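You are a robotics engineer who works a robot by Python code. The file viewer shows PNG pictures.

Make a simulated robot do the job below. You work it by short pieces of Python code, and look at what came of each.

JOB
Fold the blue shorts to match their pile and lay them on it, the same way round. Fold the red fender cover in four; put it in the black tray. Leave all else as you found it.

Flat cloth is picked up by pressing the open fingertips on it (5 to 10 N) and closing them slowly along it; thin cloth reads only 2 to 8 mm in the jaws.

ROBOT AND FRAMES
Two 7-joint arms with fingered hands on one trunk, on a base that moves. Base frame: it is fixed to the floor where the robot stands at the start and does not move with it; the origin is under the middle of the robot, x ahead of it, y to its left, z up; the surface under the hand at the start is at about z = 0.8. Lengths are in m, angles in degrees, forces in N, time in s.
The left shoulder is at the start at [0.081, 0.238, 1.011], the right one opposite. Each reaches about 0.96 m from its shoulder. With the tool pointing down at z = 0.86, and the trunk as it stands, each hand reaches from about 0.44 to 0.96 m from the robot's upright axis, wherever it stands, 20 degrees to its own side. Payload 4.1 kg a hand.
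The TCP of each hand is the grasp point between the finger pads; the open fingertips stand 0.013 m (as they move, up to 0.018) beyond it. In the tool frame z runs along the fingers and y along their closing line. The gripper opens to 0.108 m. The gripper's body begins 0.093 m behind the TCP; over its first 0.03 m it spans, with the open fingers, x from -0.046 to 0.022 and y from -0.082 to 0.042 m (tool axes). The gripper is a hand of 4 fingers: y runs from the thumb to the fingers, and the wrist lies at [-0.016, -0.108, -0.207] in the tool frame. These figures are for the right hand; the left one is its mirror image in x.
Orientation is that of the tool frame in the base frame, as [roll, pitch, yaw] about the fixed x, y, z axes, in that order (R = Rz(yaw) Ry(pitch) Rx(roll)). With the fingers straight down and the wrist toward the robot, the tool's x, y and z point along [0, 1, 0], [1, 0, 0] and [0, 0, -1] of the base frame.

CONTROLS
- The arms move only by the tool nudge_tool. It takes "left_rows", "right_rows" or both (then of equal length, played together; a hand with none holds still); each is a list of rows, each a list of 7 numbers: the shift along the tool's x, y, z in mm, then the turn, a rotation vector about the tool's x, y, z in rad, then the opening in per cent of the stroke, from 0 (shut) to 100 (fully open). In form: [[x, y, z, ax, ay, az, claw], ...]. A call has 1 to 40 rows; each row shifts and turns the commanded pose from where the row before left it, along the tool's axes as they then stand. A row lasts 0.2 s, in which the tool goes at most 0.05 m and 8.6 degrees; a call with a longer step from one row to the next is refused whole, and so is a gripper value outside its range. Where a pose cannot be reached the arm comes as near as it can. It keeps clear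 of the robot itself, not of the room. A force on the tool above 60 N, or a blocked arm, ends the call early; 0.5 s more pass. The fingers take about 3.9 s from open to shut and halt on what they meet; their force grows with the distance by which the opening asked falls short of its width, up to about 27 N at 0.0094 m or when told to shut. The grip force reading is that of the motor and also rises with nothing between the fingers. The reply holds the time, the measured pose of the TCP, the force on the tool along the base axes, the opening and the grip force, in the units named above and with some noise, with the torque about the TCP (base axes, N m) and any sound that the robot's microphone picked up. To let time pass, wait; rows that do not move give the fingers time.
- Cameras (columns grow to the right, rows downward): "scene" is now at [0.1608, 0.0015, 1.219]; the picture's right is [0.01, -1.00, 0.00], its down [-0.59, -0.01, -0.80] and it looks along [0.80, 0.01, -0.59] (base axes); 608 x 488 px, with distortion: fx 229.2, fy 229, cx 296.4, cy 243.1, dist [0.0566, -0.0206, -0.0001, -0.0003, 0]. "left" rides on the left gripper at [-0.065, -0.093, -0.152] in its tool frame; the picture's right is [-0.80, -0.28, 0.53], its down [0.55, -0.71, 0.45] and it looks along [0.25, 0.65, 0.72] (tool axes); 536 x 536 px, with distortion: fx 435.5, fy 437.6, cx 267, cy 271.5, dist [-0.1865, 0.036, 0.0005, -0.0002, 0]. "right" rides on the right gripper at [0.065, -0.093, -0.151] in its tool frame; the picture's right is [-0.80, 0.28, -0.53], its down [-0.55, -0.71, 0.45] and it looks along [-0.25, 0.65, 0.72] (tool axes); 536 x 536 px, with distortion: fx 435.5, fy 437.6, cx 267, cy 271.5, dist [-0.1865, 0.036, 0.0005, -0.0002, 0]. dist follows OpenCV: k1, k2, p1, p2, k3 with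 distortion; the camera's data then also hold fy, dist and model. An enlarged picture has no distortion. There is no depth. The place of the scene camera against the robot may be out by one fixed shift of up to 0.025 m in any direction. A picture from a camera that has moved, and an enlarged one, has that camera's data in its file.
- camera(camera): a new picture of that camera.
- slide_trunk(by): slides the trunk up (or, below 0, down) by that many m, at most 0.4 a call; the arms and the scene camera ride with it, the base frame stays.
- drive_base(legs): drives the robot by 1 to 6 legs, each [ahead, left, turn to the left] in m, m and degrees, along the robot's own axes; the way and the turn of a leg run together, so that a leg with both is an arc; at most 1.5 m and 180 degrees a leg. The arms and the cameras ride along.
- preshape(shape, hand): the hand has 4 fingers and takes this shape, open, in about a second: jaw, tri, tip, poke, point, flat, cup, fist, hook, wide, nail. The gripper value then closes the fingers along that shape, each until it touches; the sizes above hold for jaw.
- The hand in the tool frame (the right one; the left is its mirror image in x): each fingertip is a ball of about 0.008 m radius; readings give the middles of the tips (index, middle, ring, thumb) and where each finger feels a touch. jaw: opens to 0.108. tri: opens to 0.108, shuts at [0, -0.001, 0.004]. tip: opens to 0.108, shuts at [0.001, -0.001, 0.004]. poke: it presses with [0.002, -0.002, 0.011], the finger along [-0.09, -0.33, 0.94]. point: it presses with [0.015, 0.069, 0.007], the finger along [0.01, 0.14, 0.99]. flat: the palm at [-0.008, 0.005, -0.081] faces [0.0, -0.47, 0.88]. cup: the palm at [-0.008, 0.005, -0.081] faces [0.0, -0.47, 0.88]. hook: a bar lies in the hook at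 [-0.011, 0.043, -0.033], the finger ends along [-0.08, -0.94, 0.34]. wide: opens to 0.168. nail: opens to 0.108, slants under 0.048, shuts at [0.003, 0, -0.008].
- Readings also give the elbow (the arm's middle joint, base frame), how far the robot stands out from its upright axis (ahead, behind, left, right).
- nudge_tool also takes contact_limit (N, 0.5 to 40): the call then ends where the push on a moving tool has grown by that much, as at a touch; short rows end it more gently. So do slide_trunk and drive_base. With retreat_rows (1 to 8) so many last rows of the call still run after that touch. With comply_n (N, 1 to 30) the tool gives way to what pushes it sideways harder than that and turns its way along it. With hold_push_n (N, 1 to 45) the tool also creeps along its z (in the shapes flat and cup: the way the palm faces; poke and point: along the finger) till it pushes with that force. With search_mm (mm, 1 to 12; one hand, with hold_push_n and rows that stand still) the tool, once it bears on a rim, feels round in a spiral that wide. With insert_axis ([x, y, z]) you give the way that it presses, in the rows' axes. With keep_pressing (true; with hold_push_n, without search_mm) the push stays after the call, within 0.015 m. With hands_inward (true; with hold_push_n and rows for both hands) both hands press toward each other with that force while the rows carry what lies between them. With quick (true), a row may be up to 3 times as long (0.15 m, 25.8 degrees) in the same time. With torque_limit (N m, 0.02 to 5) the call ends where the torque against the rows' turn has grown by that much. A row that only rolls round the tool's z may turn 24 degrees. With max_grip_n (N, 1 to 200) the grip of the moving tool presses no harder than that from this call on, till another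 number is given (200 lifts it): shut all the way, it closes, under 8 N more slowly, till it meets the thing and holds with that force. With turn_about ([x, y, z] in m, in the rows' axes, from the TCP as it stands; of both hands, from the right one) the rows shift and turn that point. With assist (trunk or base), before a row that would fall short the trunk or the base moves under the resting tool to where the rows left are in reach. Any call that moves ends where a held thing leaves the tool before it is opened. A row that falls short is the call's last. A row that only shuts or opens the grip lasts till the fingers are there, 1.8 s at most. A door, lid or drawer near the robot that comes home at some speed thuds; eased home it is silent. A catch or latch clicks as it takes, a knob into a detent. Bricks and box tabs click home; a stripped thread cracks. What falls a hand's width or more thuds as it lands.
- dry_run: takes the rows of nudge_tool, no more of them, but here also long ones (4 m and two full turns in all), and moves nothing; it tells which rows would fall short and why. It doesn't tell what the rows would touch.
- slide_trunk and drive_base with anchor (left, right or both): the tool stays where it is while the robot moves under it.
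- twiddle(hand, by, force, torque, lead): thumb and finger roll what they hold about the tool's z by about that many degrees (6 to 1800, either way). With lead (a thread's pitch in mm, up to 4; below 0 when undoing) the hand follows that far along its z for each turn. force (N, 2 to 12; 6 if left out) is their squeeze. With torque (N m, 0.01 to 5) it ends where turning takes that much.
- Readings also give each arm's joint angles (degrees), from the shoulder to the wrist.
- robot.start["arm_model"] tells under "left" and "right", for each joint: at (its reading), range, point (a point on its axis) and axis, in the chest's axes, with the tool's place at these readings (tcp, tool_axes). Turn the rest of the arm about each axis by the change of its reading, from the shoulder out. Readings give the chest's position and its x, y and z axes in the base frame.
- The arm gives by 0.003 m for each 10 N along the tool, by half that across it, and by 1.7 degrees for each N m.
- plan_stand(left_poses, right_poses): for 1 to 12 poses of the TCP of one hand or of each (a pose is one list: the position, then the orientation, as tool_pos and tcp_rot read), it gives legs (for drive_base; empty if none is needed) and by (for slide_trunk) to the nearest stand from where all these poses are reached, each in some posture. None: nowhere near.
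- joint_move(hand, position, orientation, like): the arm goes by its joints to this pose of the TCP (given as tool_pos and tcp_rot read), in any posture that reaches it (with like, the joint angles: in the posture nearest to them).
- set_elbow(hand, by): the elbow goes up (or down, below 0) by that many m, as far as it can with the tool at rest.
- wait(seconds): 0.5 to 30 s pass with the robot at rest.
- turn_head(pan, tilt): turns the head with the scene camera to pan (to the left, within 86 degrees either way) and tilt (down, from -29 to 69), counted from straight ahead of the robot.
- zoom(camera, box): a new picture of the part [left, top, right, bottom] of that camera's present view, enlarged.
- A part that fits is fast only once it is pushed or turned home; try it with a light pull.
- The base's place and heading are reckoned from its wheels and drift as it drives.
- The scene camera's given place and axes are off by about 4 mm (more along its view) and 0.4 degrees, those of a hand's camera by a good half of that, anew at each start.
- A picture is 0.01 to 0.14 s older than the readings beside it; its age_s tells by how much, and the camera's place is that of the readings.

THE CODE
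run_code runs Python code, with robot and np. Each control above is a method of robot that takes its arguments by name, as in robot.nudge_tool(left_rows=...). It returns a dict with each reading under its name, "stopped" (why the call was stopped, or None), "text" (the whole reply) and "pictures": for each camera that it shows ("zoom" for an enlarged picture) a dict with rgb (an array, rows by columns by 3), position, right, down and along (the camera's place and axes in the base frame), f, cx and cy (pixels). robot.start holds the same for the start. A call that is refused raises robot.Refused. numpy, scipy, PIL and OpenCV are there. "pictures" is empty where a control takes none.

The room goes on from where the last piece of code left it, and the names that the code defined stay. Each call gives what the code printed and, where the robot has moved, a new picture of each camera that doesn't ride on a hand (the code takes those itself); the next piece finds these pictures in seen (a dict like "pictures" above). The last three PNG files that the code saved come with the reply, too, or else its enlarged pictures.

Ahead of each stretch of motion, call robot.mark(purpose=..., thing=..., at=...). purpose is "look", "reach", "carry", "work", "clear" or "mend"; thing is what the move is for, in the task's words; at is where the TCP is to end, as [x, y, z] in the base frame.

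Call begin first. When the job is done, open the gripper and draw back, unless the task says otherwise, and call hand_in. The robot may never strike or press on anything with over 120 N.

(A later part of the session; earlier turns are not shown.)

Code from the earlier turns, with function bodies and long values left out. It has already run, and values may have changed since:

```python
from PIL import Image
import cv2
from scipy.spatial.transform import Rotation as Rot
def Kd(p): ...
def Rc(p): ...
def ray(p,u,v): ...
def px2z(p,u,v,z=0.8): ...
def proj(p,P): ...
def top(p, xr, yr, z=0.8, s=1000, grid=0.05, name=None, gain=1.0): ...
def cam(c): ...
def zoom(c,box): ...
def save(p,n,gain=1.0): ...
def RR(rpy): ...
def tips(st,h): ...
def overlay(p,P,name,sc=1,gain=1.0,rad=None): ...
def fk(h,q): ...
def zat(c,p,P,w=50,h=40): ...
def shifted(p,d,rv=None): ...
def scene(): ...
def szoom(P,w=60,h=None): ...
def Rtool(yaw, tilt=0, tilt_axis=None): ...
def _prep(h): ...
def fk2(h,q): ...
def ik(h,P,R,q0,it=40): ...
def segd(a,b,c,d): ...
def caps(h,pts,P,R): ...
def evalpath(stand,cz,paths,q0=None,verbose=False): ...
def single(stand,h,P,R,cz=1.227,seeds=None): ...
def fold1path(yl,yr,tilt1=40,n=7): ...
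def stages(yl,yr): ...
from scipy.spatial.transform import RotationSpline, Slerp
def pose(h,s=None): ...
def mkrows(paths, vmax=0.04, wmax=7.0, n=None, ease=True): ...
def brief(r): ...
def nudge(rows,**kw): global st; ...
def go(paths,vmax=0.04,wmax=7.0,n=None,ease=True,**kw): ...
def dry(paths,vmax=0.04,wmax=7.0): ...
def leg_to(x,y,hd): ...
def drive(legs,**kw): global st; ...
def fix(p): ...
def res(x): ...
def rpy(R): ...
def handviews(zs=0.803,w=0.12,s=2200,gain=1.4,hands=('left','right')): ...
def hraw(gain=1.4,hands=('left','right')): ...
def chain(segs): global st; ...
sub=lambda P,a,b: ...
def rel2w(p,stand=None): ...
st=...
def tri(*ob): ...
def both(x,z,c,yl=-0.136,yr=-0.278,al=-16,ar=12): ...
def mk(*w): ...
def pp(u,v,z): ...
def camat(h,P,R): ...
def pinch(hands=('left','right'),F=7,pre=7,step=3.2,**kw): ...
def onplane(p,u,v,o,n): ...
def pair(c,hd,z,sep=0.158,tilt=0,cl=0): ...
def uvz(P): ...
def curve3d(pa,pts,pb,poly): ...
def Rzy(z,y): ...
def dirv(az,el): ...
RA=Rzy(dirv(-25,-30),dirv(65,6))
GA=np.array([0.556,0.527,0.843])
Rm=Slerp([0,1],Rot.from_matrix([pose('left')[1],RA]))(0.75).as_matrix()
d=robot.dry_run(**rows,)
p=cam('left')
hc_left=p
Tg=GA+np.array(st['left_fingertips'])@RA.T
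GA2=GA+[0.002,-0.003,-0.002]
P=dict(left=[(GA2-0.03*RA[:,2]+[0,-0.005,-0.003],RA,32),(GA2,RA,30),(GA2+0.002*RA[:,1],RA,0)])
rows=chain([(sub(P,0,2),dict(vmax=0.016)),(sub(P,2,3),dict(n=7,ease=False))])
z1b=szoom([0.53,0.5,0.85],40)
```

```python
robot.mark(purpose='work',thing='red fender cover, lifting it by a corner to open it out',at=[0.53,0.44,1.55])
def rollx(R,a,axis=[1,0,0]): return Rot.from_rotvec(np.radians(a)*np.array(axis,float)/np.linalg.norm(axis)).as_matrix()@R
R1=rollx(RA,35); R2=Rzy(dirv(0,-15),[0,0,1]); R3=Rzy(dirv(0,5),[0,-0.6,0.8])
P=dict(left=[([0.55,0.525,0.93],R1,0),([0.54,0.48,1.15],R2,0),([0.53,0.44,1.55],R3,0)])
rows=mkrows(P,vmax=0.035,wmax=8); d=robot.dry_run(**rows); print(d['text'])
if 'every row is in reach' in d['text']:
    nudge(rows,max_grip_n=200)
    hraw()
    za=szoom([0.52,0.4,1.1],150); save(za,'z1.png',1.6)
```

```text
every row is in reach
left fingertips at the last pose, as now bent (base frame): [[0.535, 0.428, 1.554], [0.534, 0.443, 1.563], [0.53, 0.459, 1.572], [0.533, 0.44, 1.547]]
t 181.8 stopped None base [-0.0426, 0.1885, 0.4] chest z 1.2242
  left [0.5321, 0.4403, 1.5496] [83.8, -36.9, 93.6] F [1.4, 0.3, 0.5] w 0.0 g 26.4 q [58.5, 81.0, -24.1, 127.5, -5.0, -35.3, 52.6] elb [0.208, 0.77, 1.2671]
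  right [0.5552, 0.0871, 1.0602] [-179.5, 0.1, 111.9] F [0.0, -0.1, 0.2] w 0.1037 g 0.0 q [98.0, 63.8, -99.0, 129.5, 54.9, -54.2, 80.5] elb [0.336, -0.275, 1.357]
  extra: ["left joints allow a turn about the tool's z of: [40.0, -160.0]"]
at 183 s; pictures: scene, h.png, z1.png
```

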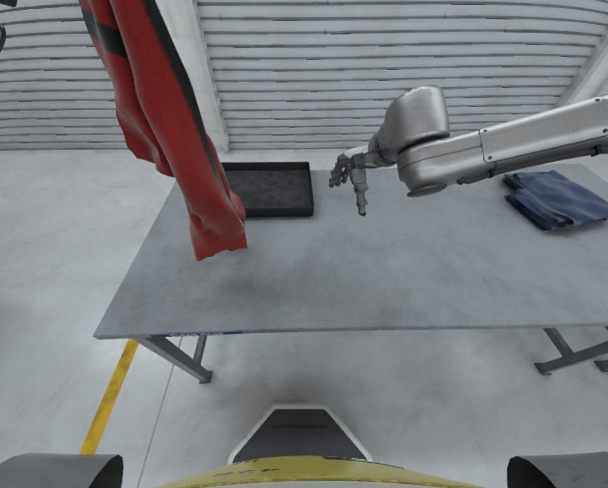

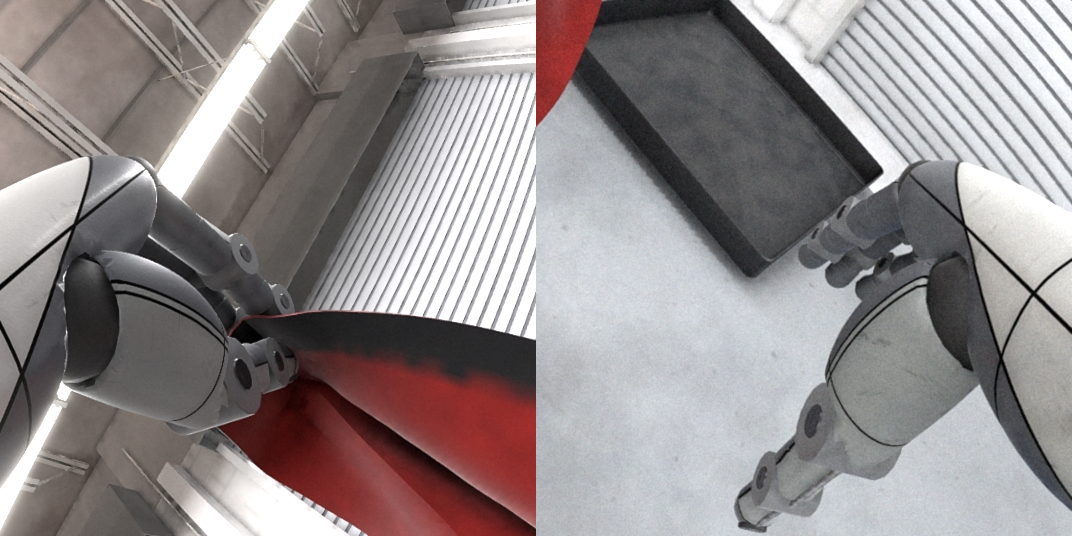

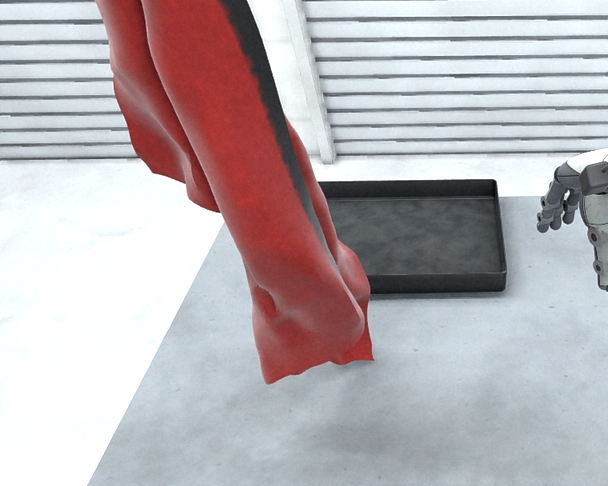

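```python
robot.mark(purpose='look',thing='red fender cover',at=[0.532,0.44,1.55])
st=robot.turn_head(pan=12,tilt=24); brief(st)
za=szoom([0.55,0.42,1.33],130); save(za,'z1.png',1.6)
zb_=szoom([0.55,0.40,1.0],75); save(zb_,'z2.png',1.6)
```

```text
t 184.6 stopped None base [-0.0426, 0.1885, 0.4] chest z 1.2242
  left [0.5318, 0.4399, 1.5501] [83.8, -36.9, 93.6] F [1.0, 0.7, 0.3] w 0.0 g 27.4 q [58.7, 81.1, -24.2, 127.5, -4.8, -35.4, 52.5] elb [0.208, 0.77, 1.268]
  right [0.5552, 0.0872, 1.0601] [-179.5, 0.1, 111.9] F [0.0, -0.2, 0.2] w 0.1037 g 0.2 q [98.0, 63.8, -99.0, 129.5, 54.9, -54.2, 80.5] elb [0.336, -0.275, 1.357]
at 186 s; pictures: scene, z1.png, z2.png
```

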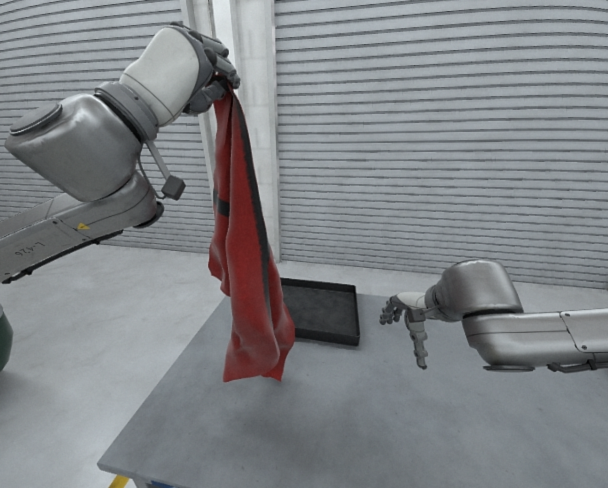

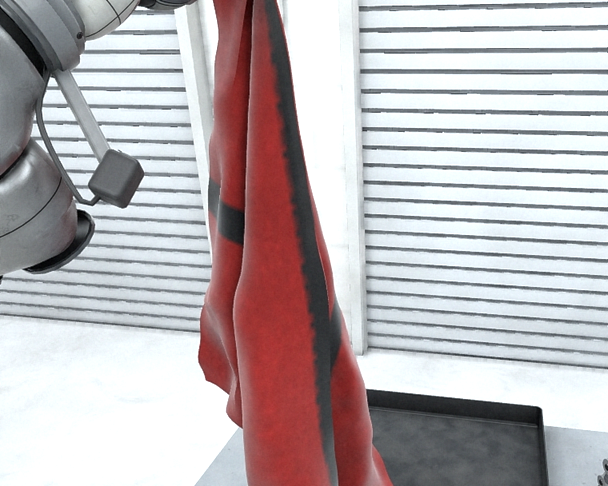

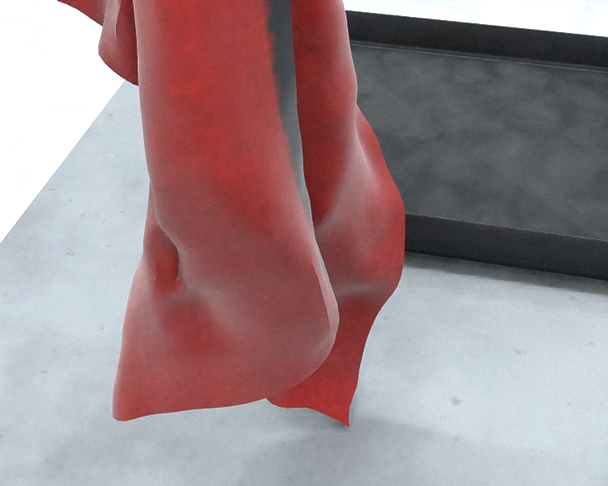

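```python
robot.mark(purpose='reach',thing='red fender cover, second corner',at=[0.5,0.16,1.02])
RL=rollx(R3,-75,[0,0,1])
RR_=Rzy(dirv(60,-10),dirv(-30,0))
P=dict(left=[([0.53,0.41,1.585],RL,0)],right=[([0.52,0.14,1.03],RR_,70)])
rows=mkrows(P,vmax=0.03,wmax=6); d=robot.dry_run(**rows); print(d['text'])
if 'every row is in reach' in d['text']:
    nudge(rows)
    st=robot.wait(seconds=1.0)
    hraw()
    za=szoom([0.55,0.42,1.33],130); save(za,'z1.png',1.6)
    zb_=szoom([0.53,0.40,1.0],75); save(zb_,'z2.png',1.6)
```

```text
every row is in reach
left fingertips at the last pose, as now bent (base frame): [[0.517, 0.402, 1.586], [0.534, 0.409, 1.595], [0.549, 0.417, 1.603], [0.527, 0.408, 1.584]]
right fingertips at the last pose, as now bent (base frame): [[0.576, 0.114, 1.038], [0.575, 0.111, 1.019], [0.572, 0.106, 1.003], [0.468, 0.171, 1.023]]
t 190.5 stopped None base [-0.0426, 0.1885, 0.4] chest z 1.2255
  left [0.5295, 0.4101, 1.585] [83.8, -36.6, 18.9] F [1.8, -0.7, -0.7] w 0.0 g 27.4 q [71.5, 62.8, -30.1, 81.1, 14.3, 57.1, 66.7] elb [0.315, 0.696, 1.257]
  right [0.5197, 0.1396, 1.0304] [-178.3, -80.1, 58.1] F [-2.1, -0.5, 1.7] w 0.0762 g 0.2 q [18.7, 39.3, -51.8, 129.3, -28.7, -52.0, 150.0] elb [0.173, -0.2639, 0.938]
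  extra: ["left joints allow a turn about the tool's z of: [290.0, -240.0]", "right joints allow a turn about the tool's z of: [90.0, -40.0]"]
at 194 s; pictures: scene, h.png, z1.png, z2.png
```

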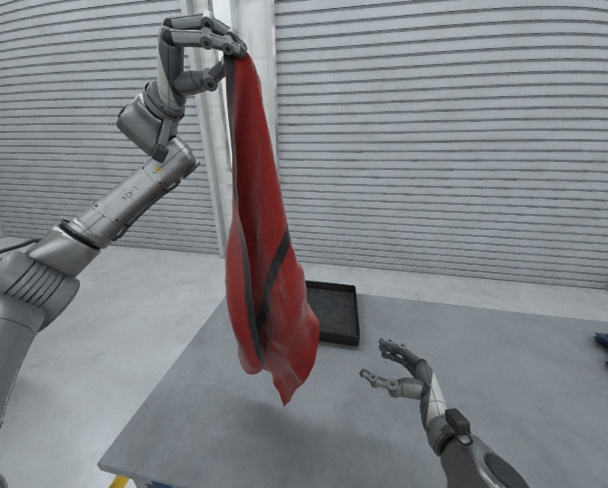

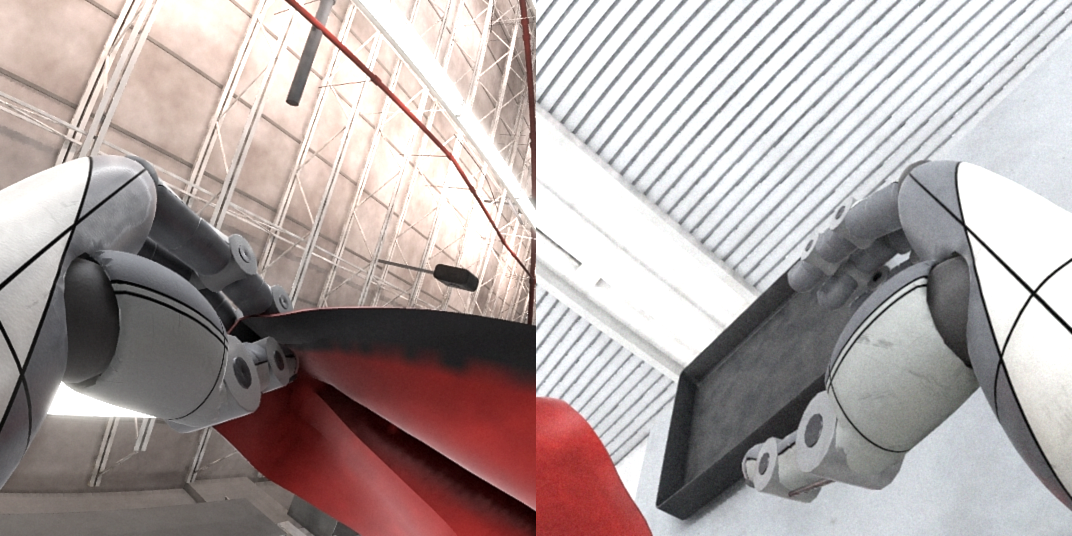

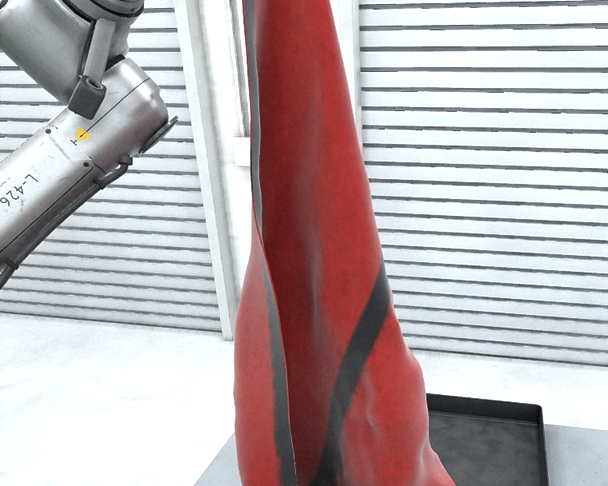

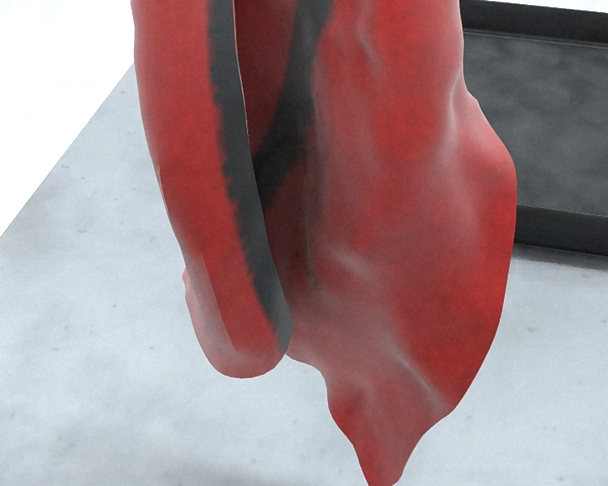

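```python
for x in(0.44,0.47,0.5,0.53,0.56): print(x,onplane(zb_,290,345,np.array([x,0,0]),np.array([1.,0,0])).round(3),onplane(zb_,247,130,np.array([x,0,0]),np.array([1.,0,0])).round(3),onplane(zb_,515,185,np.array([x,0,0]),np.array([1.,0,0])).round(3))
zc_=szoom(onplane(zb_,270,320,np.array([0.5,0,0]),np.array([1.,0,0])),36); save(zc_,'z1.png',1.9)
curve3d(za,[(250,20),(253,100),(256,200)],hc_left,[(300,311),(400,309),(470,315),(535,326)]);
```

```text
0.44 [0.44  0.375 1.032] [0.44  0.387 1.173] [0.44  0.261 1.166]
0.47 [0.47  0.389 0.991] [0.47  0.402 1.145] [0.47  0.264 1.137]
0.5 [0.5   0.402 0.95 ] [0.5   0.417 1.117] [0.5   0.267 1.109]
0.53 [0.53  0.416 0.909] [0.53  0.432 1.089] [0.53 0.27 1.08]
0.56 [0.56  0.43  0.868] [0.56  0.447 1.061] [0.56  0.273 1.051]
(250, 20) [[0.488, 0.416, 1.5]]
(253, 100) [[0.489, 0.425, 1.468]]
(256, 200) [[0.482, 0.43, 1.433]]
at 196 s; pictures: z1.png
```

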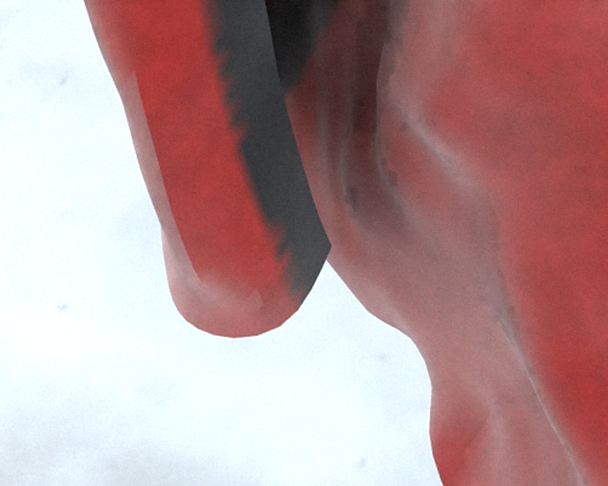

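```python
curve3d(hc_right,[(15,398),(50,420),(80,470),(110,530)],zb_,[(463,70),(470,95),(500,140),(516,185),(515,240),(500,320),(470,390),(440,420),(400,480)]);
for x in(0.44,0.47,0.5): print(onplane(zc_,331,246,np.array([x,0,0]),np.array([1.,0,0])).round(3), np.linalg.norm(onplane(zc_,331,246,np.array([x,0,0]),np.array([1.,0,0]))-pose('left')[0]).round(3))
```

```text
(15, 398) [[0.576, 0.296, 1.088]]
(50, 420) [[0.559, 0.277, 1.067]]
(80, 470) [[0.532, 0.269, 1.043]]
(110, 530) [[0.507, 0.271, 1.016]]
[0.44  0.379 1.051] 0.543
[0.47  0.393 1.011] 0.577
[0.5   0.407 0.972] 0.614
at 196 s; pictures: none, as the robot has not moved
```

```python
RD=Rzy(dirv(68,0),dirv(-22,0)); Dg=np.array([0.485,0.40,1.01])
robot.mark(purpose='reach',thing='red fender cover, second corner',at=Dg.tolist())
P=dict(right=[([0.46,0.2,1.02],RD,62),(Dg-0.11*RD[:,2]-0.01*RD[:,1],RD,55)])
rows=mkrows(P,vmax=0.03,wmax=6); d=robot.dry_run(**rows); print(d['text'])
if 'every row is in reach' in d['text']:
    nudge(rows)
    hraw(hands=('right',),gain=1.3)
    zc_=szoom([0.49,0.38,1.0],45); save(zc_,'z1.png',1.7)
```

```text
every row is in reach
right fingertips at the last pose, as now bent (base frame): [[0.478, 0.29, 1.017], [0.479, 0.288, 0.999], [0.477, 0.285, 0.982], [0.393, 0.322, 1.004]]
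t 198.6 stopped None base [-0.0426, 0.1885, 0.4] chest z 1.2252
  left [0.5297, 0.4107, 1.5849] [83.8, -36.6, 18.9] F [0.7, -0.3, -1.1] w 0.0 g 26.4 q [71.6, 62.8, -30.1, 81.0, 14.3, 57.1, 66.7] elb [0.315, 0.696, 1.257]
  right [0.4344, 0.302, 1.0087] [134.4, -89.9, 113.7] F [-1.6, -2.6, 0.3] w 0.0602 g 0.1 q [7.3, 12.8, -57.7, 118.5, -49.0, -39.3, 146.0] elb [0.097, -0.107, 0.851]
  extra: ["right joints allow a turn about the tool's z of: [90.0, -20.0]"]
at 199 s; pictures: scene, h.png, z1.png
```

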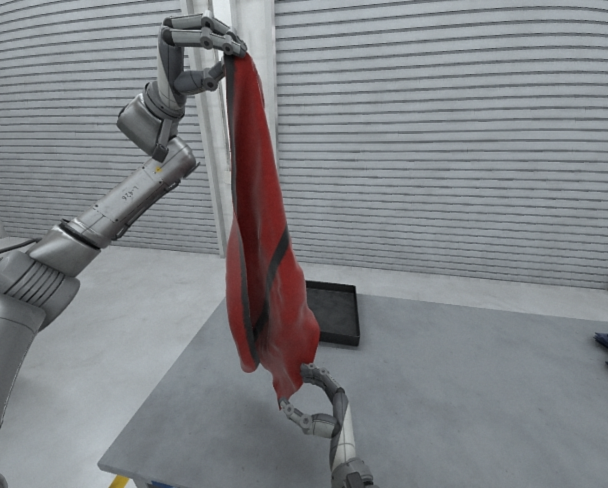

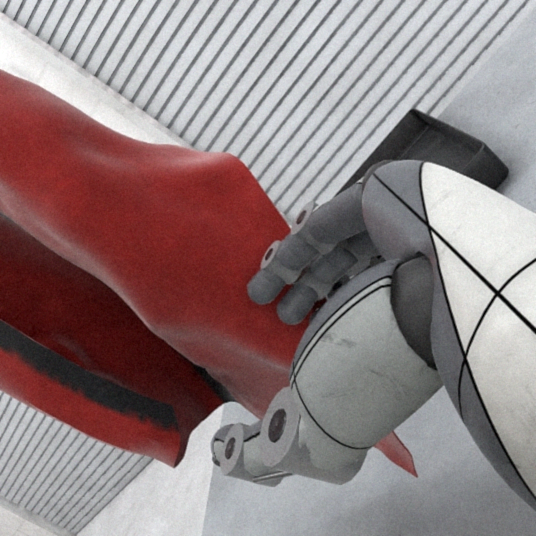

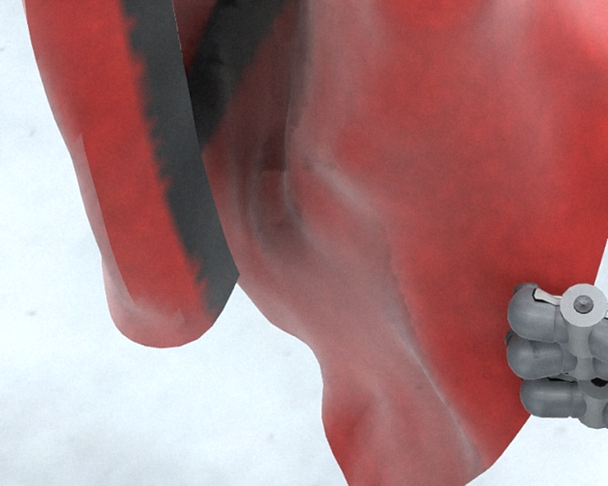

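```python
zr=zoom('right',[0,290,240,530]); save(zr,'hz.png',2.0)
print('D',tri((zc_,239,274),(hc_right,174,406)))
print('band end',tri((zc_,213,323),(hc_right,176,432)))
curve3d(zc_,[(225,240),(205,170),(190,80)],hc_right,[(174,406),(140,391),(100,372),(50,346),(0,319)]);
curve3d(zc_,[(195,340),(165,347)],hc_right,[(174,406),(176,432),(178,450),(175,467)]);
```

```text
D (array([0.4692, 0.3943, 1.0096]), [6.0, 3.2])
band end (array([0.4556, 0.3987, 1.002 ]), [7.6, 4.0])
(225, 240) [[0.482, 0.406, 1.006]]
(205, 170) [[0.484, 0.412, 1.036]]
(190, 80) [[0.479, 0.412, 1.081]]
(195, 340) [[0.451, 0.405, 0.996]]
(165, 347) [[0.449, 0.416, 0.991]]
at 199 s; pictures: hz.png
```

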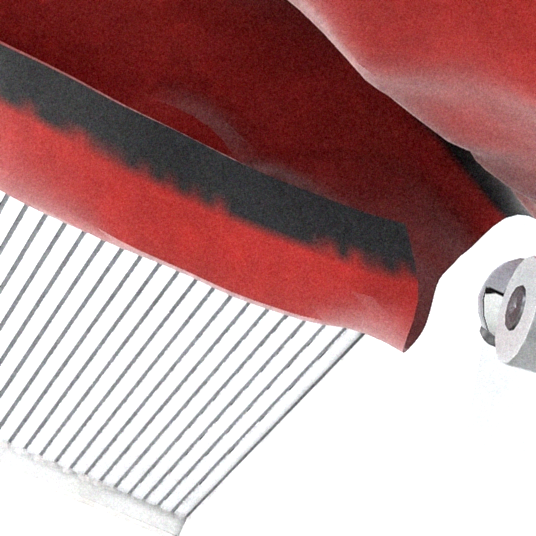

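```python
RD=Rzy(dirv(76,0),dirv(-14,0)); Dg=np.array([0.468,0.429,1.024])
robot.mark(purpose='reach',thing='red fender cover, second corner',at=Dg.tolist())
P=dict(right=[(np.array([0.46,0.36,1.02]),RD,50),(np.array([0.467,0.40,1.024]),RD,50),(Dg,RD,48)])
rows=mkrows(P,vmax=0.016,wmax=6); d=robot.dry_run(**rows); print(d['text'])
if 'every row is in reach' in d['text']:
    nudge(rows)
    zr=zoom('right',[60,220,360,520]); save(zr,'hz.png',1.8)
    zc_=szoom([0.47,0.41,1.03],36); save(zc_,'z1.png',1.7)
```

```text
every row is in reach
right fingertips at the last pose, as now bent (base frame): [[0.506, 0.425, 1.032], [0.504, 0.424, 1.014], [0.506, 0.42, 0.997], [0.431, 0.441, 1.02]]
t 201.5 stopped None base [-0.0426, 0.1885, 0.4] chest z 1.2252
  left [0.5297, 0.4111, 1.5848] [83.7, -36.6, 19.0] F [1.0, -0.4, -0.6] w 0.0 g 27.3 q [71.5, 62.8, -30.1, 81.1, 14.3, 57.1, 66.7] elb [0.315, 0.696, 1.257]
  right [0.4671, 0.4296, 1.024] [135.0, -89.9, 121.1] F [-2.1, -2.2, -0.1] w 0.0525 g 0.1 q [20.4, 0.9, -59.7, 102.5, -43.1, -37.4, 146.0] elb [0.176, -0.019, 0.8701]
  extra: ["right joints allow a turn about the tool's z of: [50.0, -20.0]"]
at 202 s; pictures: scene, hz.png, z1.png
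```

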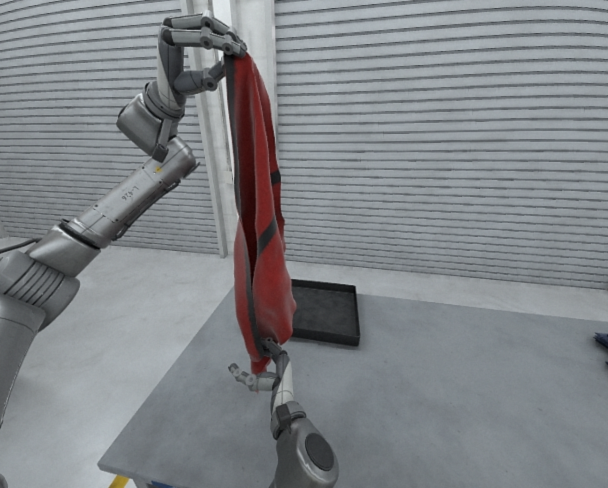

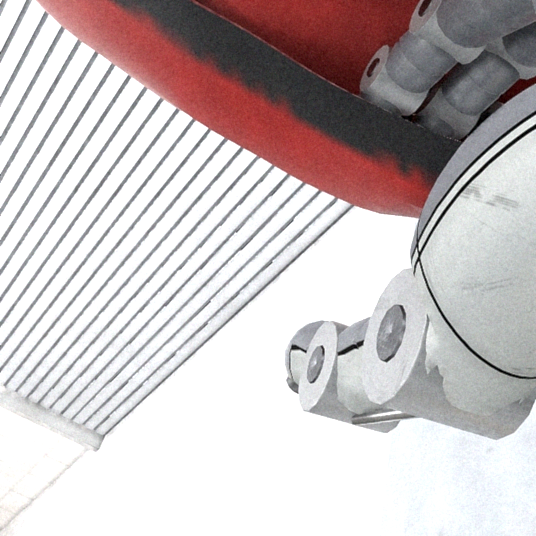

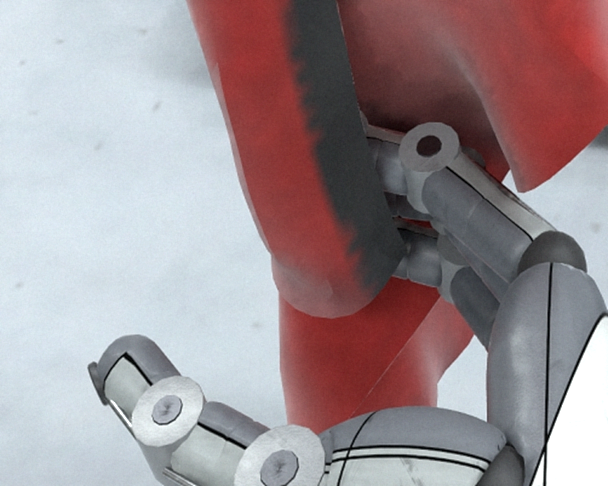

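```python
go(dict(right=[(Dg+0.008*RD[:,1]-0.003*RD[:,2],RD,0)]),n=11,ease=False,max_grip_n=200)
nudge(dict(right_rows=[[0,0,0,0,0,0,0]]))
print(st['right_fingertips'])
zr=zoom('right',[60,220,360,520]); save(zr,'hz.png',1.8)
zc_=szoom([0.47,0.41,1.03],36); save(zc_,'z1.png',1.7)
```

```text
rows 11
t 209.2 stopped None base [-0.0426, 0.1885, 0.4] chest z 1.2252
  left [0.5297, 0.411, 1.5848] [83.7, -36.6, 19.0] F [0.8, -0.5, -0.6] w 0.0 g 26.8 q [71.5, 62.8, -30.1, 81.1, 14.3, 57.1, 66.7] elb [0.315, 0.696, 1.257]
  right [0.4751, 0.4242, 1.0238] [135.0, -89.9, 121.1] F [-2.6, -2.1, -0.1] w 0.0058 g 26.4 q [20.9, 1.5, -58.9, 102.4, -42.1, -36.8, 145.7] elb [0.18, -0.023, 0.871]
  extra: ["right joints allow a turn about the tool's z of: [60.0, -20.0]"]
t 210.0 stopped None base [-0.0426, 0.1885, 0.4] chest z 1.2252
  left [0.5297, 0.411, 1.5848] [83.7, -36.6, 19.0] F [0.9, -0.7, -0.4] w 0.0 g 26.9 q [71.5, 62.8, -30.1, 81.1, 14.3, 57.1, 66.7] elb [0.315, 0.696, 1.257]
  right [0.4751, 0.4242, 1.0237] [135.0, -89.9, 121.1] F [-2.7, -2.0, 0.0] w 0.0058 g 27.1 q [20.9, 1.5, -58.9, 102.4, -42.1, -36.8, 145.7] elb [0.18, -0.023, 0.871]
  extra: ['left_mean force: [0.86, -0.58, -0.63]', 'right_mean force: [-2.61, -1.96, -0.03]', "right joints allow a turn about the tool's z of: [60.0, -20.0]"]
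[[0.0018, 0.0099, 0.003], [-0.011, 0.0047, 0.0004], [-0.0268, 0.0058, -0.0004], [0.0023, -0.0017, -0.0007]]
at 211 s; pictures: scene, hz.png, z1.png
```

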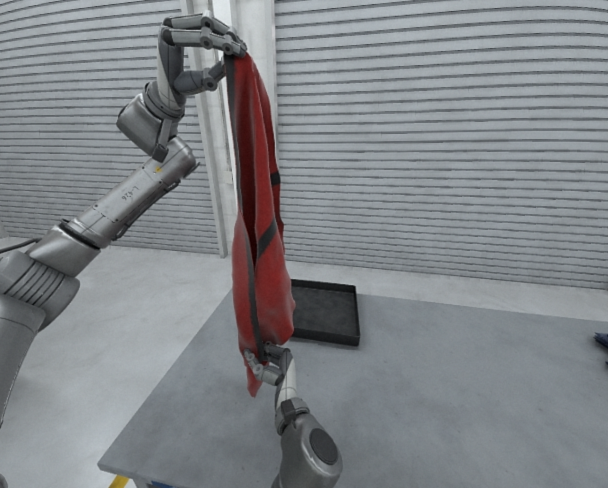

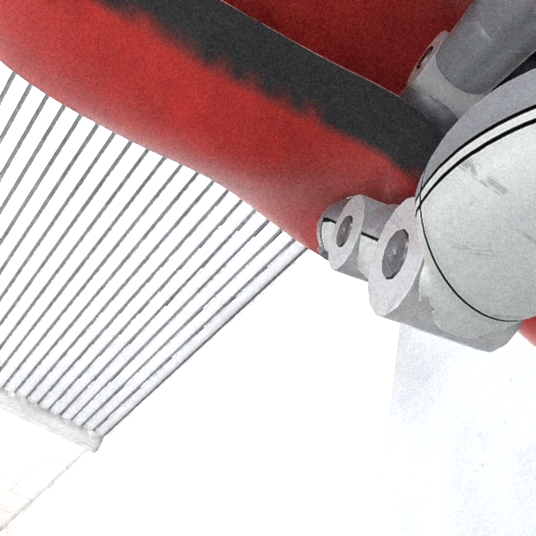

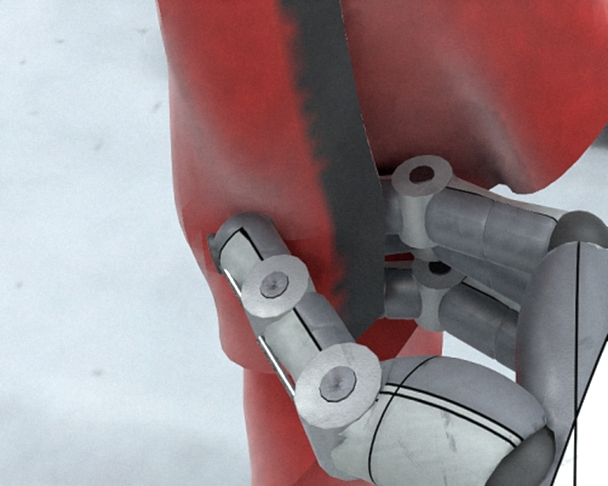

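```python
def RcovR(p,hd=0): return rollx(Rzy(dirv(0,-p),dirv(0,90-p)),hd,[0,0,1])
def RcovL(p,hd=0,out=15):
    R=RcovR(p,hd); return R@Rot.from_rotvec([0,np.radians(out),0]).as_matrix()
print(RcovL(40)[:,2],RcovR(40)[:,0])
robot.mark(purpose='work',thing='red fender cover, spreading it',at=[0.6,0.18,1.28])
def sl(Ra,Rb,t): return Slerp([0,1],Rot.from_matrix([Ra,Rb]))(t).as_matrix()
Rl0,Rr0=pose('left')[1],pose('right')[1]
P=dict(left=[([0.54,0.44,1.56],sl(Rl0,RcovL(40),0.25),0),([0.57,0.47,1.45],sl(Rl0,RcovL(40),0.6),0),([0.6,0.455,1.28],RcovL(40),0)],
       right=[([0.48,0.28,1.12],sl(Rr0,RcovR(40),0.25),0),([0.53,0.06,1.23],sl(Rr0,RcovR(40),0.6),0),([0.6,-0.095,1.28],RcovR(40),0)])
rows=mkrows(P,vmax=0.03,wmax=7); d=robot.dry_run(**rows); print(d['text'])
if 'every row is in reach' in d['text']:
    nudge(rows)
    hraw()
    za=szoom([0.6,0.18,1.08],170); save(za,'z1.png',1.6)
```

```text
[ 0.73994211  0.25881905 -0.62088515] [0. 1. 0.]
right hand would fall short: row 13, 14, 15, 16, 17, 18 (row 13: the arm would meet the robot's body; short by 0.019 m and 2.0 degrees; another posture of the arm reaches the last pose; with assist the robot looks for a place from which the rows are in reach)
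left fingertips at the last pose, as now bent (base frame): [[0.612, 0.446, 1.282], [0.605, 0.465, 1.283], [0.596, 0.48, 1.286], [0.603, 0.452, 1.28]]
right fingertips at the last pose, as now bent (base frame): [[0.607, -0.095, 1.285], [0.603, -0.108, 1.282], [0.602, -0.124, 1.283], [0.597, -0.095, 1.277]]
at 211 s; pictures: scene
```

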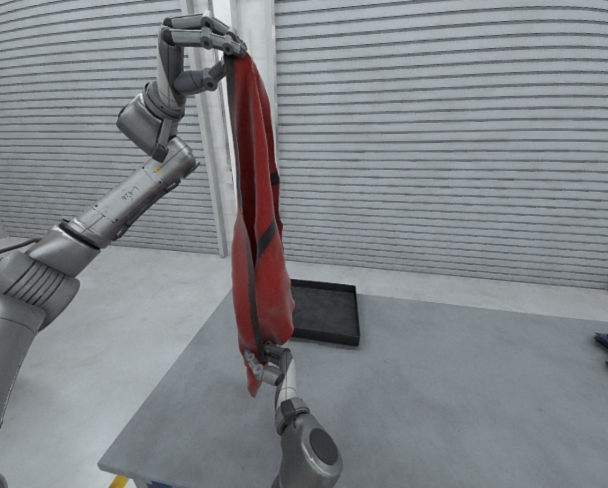

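```python
for x,p,xm in[(0.66,40,0.6),(0.66,30,0.6),(0.66,50,0.62),(0.68,40,0.64),(0.63,25,0.58)]:
    P=dict(left=[([0.55,0.44,1.56],sl(Rl0,RcovL(p),0.25),0),([xm,0.47,1.45],sl(Rl0,RcovL(p),0.6),0),([x,0.455,1.28],RcovL(p),0)],
       right=[([0.53,0.28,1.12],sl(Rr0,RcovR(p),0.25),0),([xm,0.06,1.23],sl(Rr0,RcovR(p),0.6),0),([x,-0.095,1.28],RcovR(p),0)])
    rows=mkrows(P,vmax=0.03,wmax=7); d=robot.dry_run(**rows); print(x,p,xm,d['text'].split('\n')[0][:200])
w=evalpath(st['robot x, y, heading'],1.225,{h:[(a,b) for a,b,c in P[h]] for h in P},None,True)
```

```text
0.66 40 0.6 every row is in reach
0.66 30 0.6 every row is in reach
0.66 50 0.62 every row is in reach
0.68 40 0.64 every row is in reach
0.63 25 0.58 every row is in reach
0 left [ 56.  71. -19. 100.  15.  26.  63.] e0.000 elbow [0.25 0.75 1.22] body 0.43
0 right [ 31.  15. -50. 125. -21. -62. 114.] e0.000 elbow [ 0.26 -0.1   0.92] body 0.18
  aa 0.301
1 left [ 38.  66.  -9. 123.   3. -22.  61.] e0.000 elbow [0.22 0.76 1.14] body 0.35
1 right [ 40.  45. -34. 138.  -3. -73.  94.] e0.000 elbow [ 0.29 -0.28  1.04] body 0.25
  aa 0.346
2 left [ 43.  46. -31. 126. -23. -78.  56.] e0.000 elbow [0.29 0.66 1.06] body 0.29
2 right [ 38.  64. -31. 128. -14. -60.  78.] e0.000 elbow [ 0.23 -0.36  1.12] body 0.33
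  aa 0.316
at 211 s; pictures: scene
```

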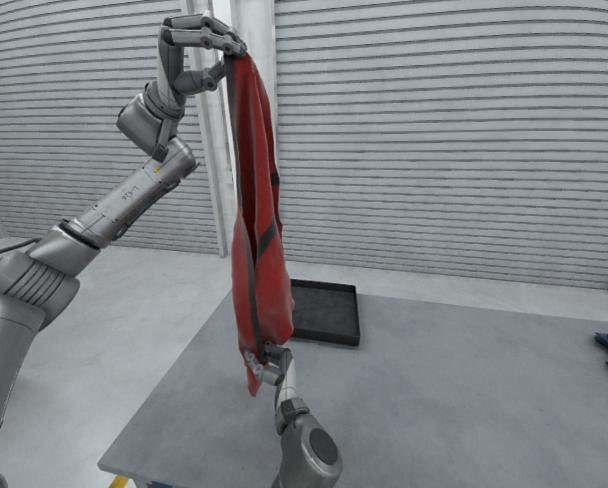

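```python
x,p,xm=0.66,40,0.6
P=dict(left=[([0.55,0.44,1.56],sl(Rl0,RcovL(p),0.25),0),([xm,0.47,1.45],sl(Rl0,RcovL(p),0.6),0),([x,0.455,1.28],RcovL(p),0)],
       right=[([0.53,0.28,1.12],sl(Rr0,RcovR(p),0.25),0),([xm,0.06,1.23],sl(Rr0,RcovR(p),0.6),0),([x,-0.095,1.28],RcovR(p),0)])
go(P,vmax=0.03,wmax=7)
hraw()
za=szoom([0.66,0.18,1.08],150); save(za,'z1.png',1.6)
```

```text
rows 27
t 218.1 stopped None base [-0.0426, 0.1885, 0.4] chest z 1.2298
  left [0.6611, 0.4543, 1.2806] [128.9, -9.6, 101.3] F [-0.5, -0.5, 0.5] w 0.0 g 26.3 q [62.3, 62.5, -49.8, 124.5, 2.8, -84.2, 70.0] elb [0.303, 0.706, 1.206]
  right [0.6591, -0.097, 1.2793] [129.9, -0.2, 89.9] F [-0.2, -0.2, 1.3] w 0.0022 g 27.3 q [55.0, 75.6, -45.3, 125.8, 8.5, -62.4, 81.6] elb [0.242, -0.378, 1.2281]
  extra: ["left joints allow a turn about the tool's z of: [270.0, -130.0]", "right joints allow a turn about the tool's z of: [60.0, -60.0]"]
at 219 s; pictures: scene, h.png, z1.png
```

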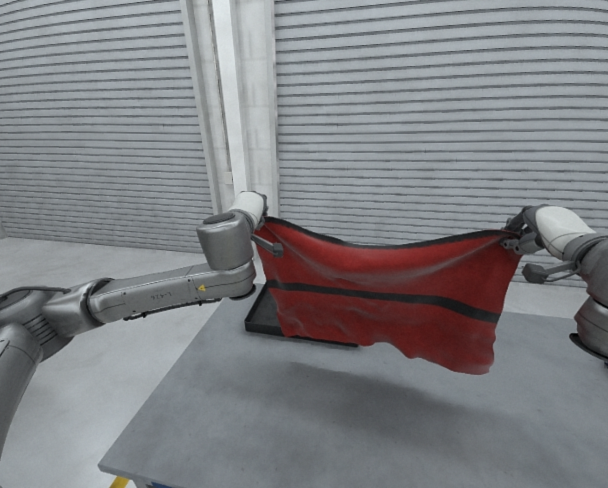

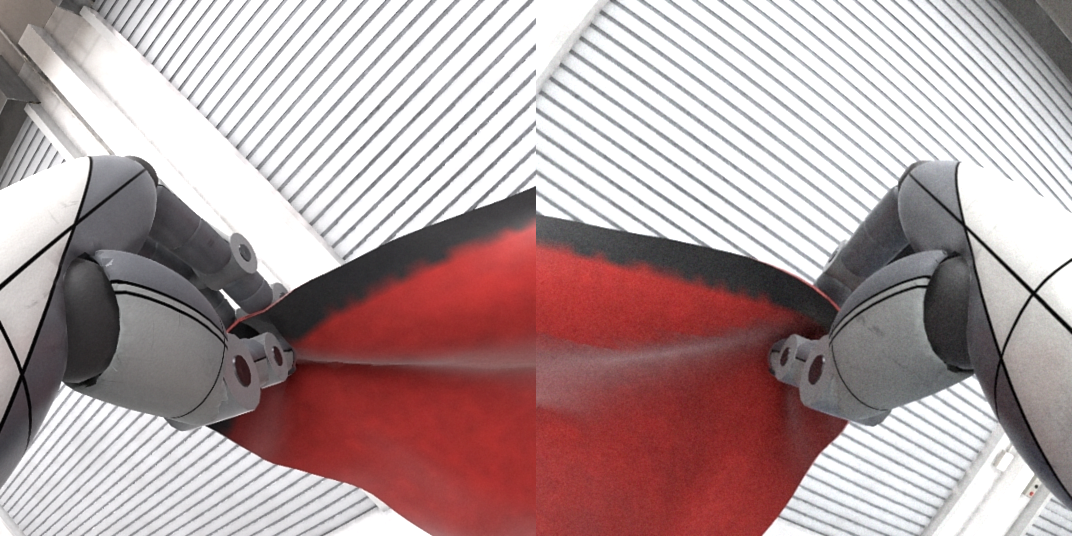

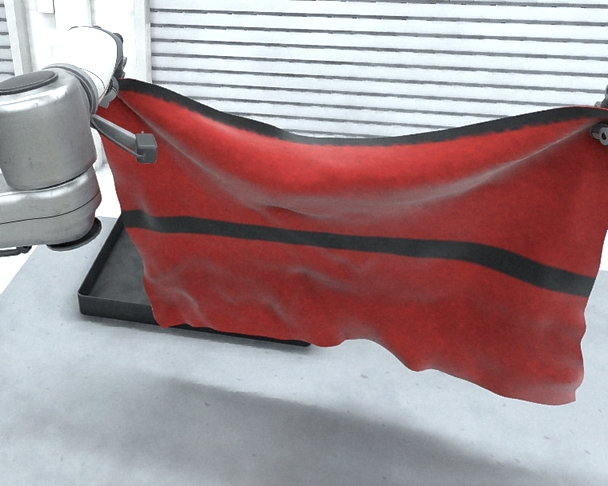

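```python
def front(p,yr,zr,x,s=1000,grid=0.05,gain=1.4):
    H=int((zr[1]-zr[0])*s); W=int((yr[1]-yr[0])*s)
    Z=zr[1]-(np.arange(H)+.5)/s; Y=yr[1]-(np.arange(W)+.5)/s; ZZ,YY=np.meshgrid(Z,Y,indexing='ij')
    uv=proj(p,np.stack([np.full(ZZ.size,x),YY.ravel(),ZZ.ravel()],1)).reshape(H,W,2).astype(np.float32)
    im=np.clip(cv2.remap(p['rgb'],uv[...,0],uv[...,1],cv2.INTER_CUBIC)*gain,0,255).astype(np.uint8); ov=im.copy()
    for z in np.arange(np.ceil(zr[0]/grid)*grid,zr[1],grid):
        r=int((zr[1]-z)*s); cv2.line(ov,(0,r),(W,r),(255,255,0),1); cv2.putText(im,'%.2f'%z,(0,r),0,0.35,(0,0,255),1); cv2.putText(ov,'%.2f'%z,(0,r),0,0.35,(0,0,255),1)
    for y in np.arange(np.ceil(yr[0]/grid)*grid,yr[1],grid):
        c=int((yr[1]-y)*s); cv2.line(ov,(c,0),(c,H),(255,255,0),1); cv2.putText(im,'%.2f'%y,(c-14,10),0,0.35,(0,0,255),1); cv2.putText(ov,'%.2f'%y,(c-14,10),0,0.35,(0,0,255),1)
    return cv2.addWeighted(im,0.75,ov,0.25,0)
s8=scene(); Image.fromarray(front(s8,(-0.25,0.6),(0.8,1.4),0.67)).save('t.png')
```

```text
at 222 s; pictures: t.png
```

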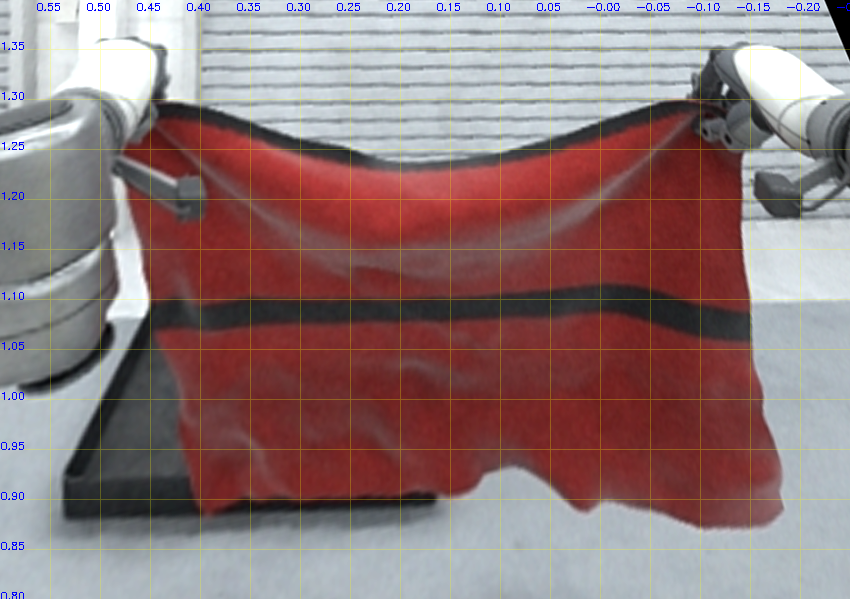

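```python
robot.mark(purpose='carry',thing='red fender cover',at=[0.535,-0.235,1.26])
drive([leg_to(-0.165,-0.22,0)])
st=robot.turn_head(pan=0,tilt=38)
pl,pr=pose('left')[0],pose('right')[0]; yc=(pl[1]+pr[1])/2; xc=(pl[0]+pr[0])/2; print(xc,yc)
def cov(x,z,sep,p,cl=0,y=None,dx=0):
    y=yc if y is None else y
    return ([x+dx,y+sep/2,z],RcovL(p),cl),([x-dx,y-sep/2,z],RcovR(p),cl)
go(mk(cov(xc,1.25,0.582,42)),vmax=0.008)
za=szoom([xc,yc,1.05],140); save(za,'z1.png',1.6)
s8=scene(); Image.fromarray(front(s8,(-0.65,0.2),(0.75,1.35),xc+0.01)).save('t.png')
hraw()
```

```text
t 225.0 stopped None base [-0.168, -0.2164, 0.6] chest z 1.2299
  left [0.5387, 0.0504, 1.2807] [128.8, -9.5, 101.2] F [1.7, 0.4, 0.7] w 0.0 g 27.2 q [62.3, 62.5, -49.8, 124.5, 2.7, -84.2, 70.0] elb [0.181, 0.301, 1.206]
  right [0.5359, -0.5006, 1.2791] [129.9, -0.2, 89.9] F [0.8, 0.8, 1.3] w 0.0022 g 26.8 q [55.0, 75.6, -45.3, 125.9, 8.5, -62.5, 81.7] elb [0.119, -0.782, 1.228]
0.5370999999999999 -0.22535
rows 7
t 228.3 stopped None base [-0.168, -0.2164, 0.6] chest z 1.2299
  left [0.5374, 0.0648, 1.2502] [131.0, -10.0, 101.2] F [1.3, -0.5, 0.6] w 0.0 g 27.5 q [58.5, 63.8, -49.5, 124.9, 2.3, -82.4, 70.6] elb [0.167, 0.312, 1.193]
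  right [0.5376, -0.5163, 1.2503] [131.8, -0.3, 89.9] F [0.6, 1.3, 0.6] w 0.0022 g 27.2 q [50.9, 76.6, -44.7, 125.1, 7.4, -59.4, 82.5] elb [0.106, -0.789, 1.219]
  extra: ["left joints allow a turn about the tool's z of: [280.0, -140.0]", "right joints allow a turn about the tool's z of: [60.0, -50.0]"]
at 230 s; pictures: scene, z1.png, t.png, h.png
```

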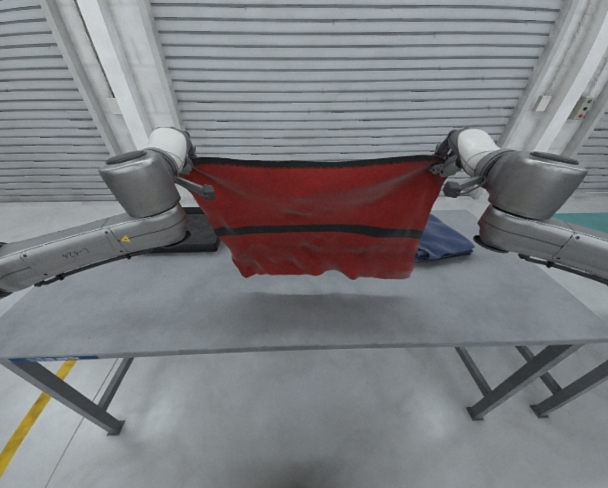

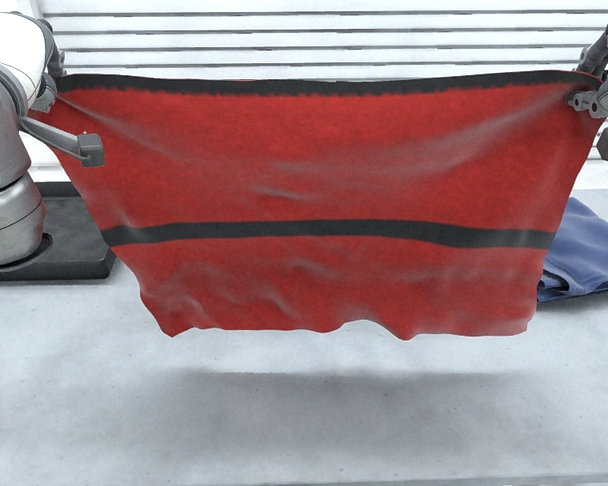

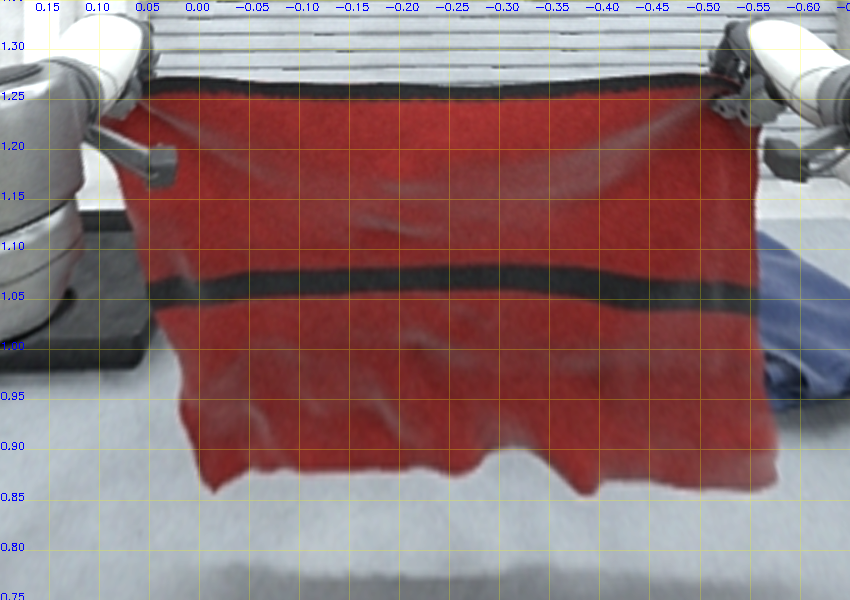

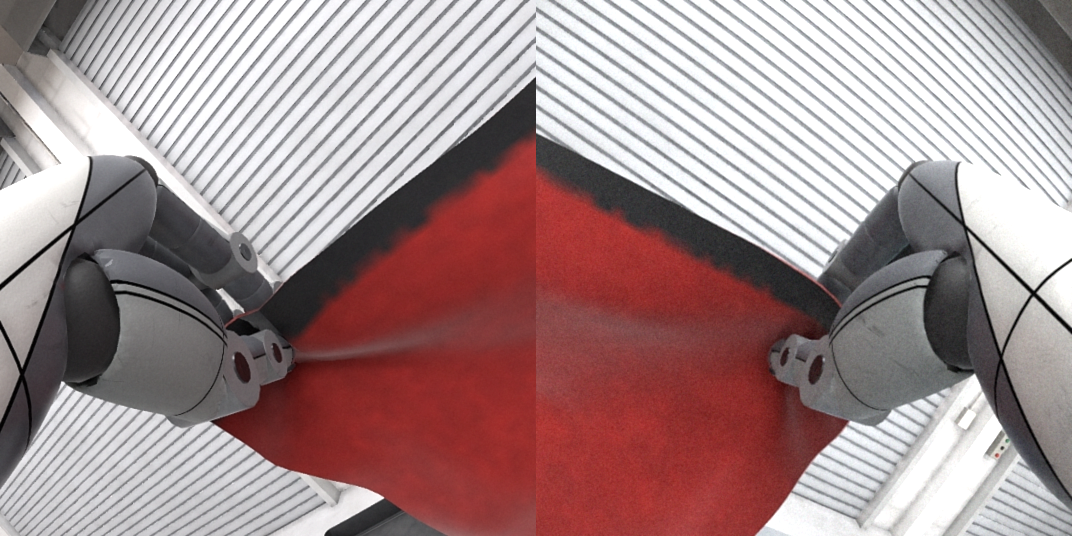

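```python
robot.mark(purpose='work',thing='red fender cover, first fold',at=[0.79,yc,1.0])
P=mk(cov(0.535,1.2,0.585,42),cov(0.6,1.14,0.585,45),cov(0.7,1.06,0.585,48),cov(0.79,0.995,0.585,50))
rows=mkrows(P,vmax=0.025); d=robot.dry_run(**rows); print(d['text'])
if 'every row is in reach' in d['text']:
    nudge(rows)
    za=szoom([0.7,yc,0.87],115); save(za,'z1.png',1.6)
    s8=scene(); top(s8,(0.3,1.1),(-0.7,0.25),z=0.802,s=1000,grid=0.05,name='t.png',gain=1.3)
```

```text
every row is in reach
left fingertips at the last pose, as now bent (base frame): [[0.804, 0.058, 0.996], [0.795, 0.079, 0.997], [0.786, 0.093, 1.0], [0.794, 0.063, 0.997]]
right fingertips at the last pose, as now bent (base frame): [[0.799, -0.517, 0.997], [0.792, -0.53, 0.995], [0.792, -0.546, 0.996], [0.789, -0.516, 0.992]]
t 235.0 stopped None base [-0.168, -0.2164, 0.6] chest z 1.23
  left [0.7897, 0.0666, 0.9945] [139.1, -11.4, 99.9] F [1.3, -0.9, 0.8] w 0.0 g 26.8 q [61.4, 32.4, -62.8, 49.0, -14.7, -37.0, 84.2] elb [0.257, 0.144, 1.102]
  right [0.7885, -0.5187, 0.9932] [140.2, 0.4, 90.4] F [0.8, 1.9, 1.5] w 0.0022 g 26.8 q [55.6, 36.8, -51.2, 50.6, -10.3, -19.5, 79.5] elb [0.24, -0.606, 1.086]
  extra: ["left joints allow a turn about the tool's z of: [70.0, -50.0]", "right joints allow a turn about the tool's z of: [80.0, -50.0]"]
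at 236 s; pictures: scene, z1.png, t.png
```

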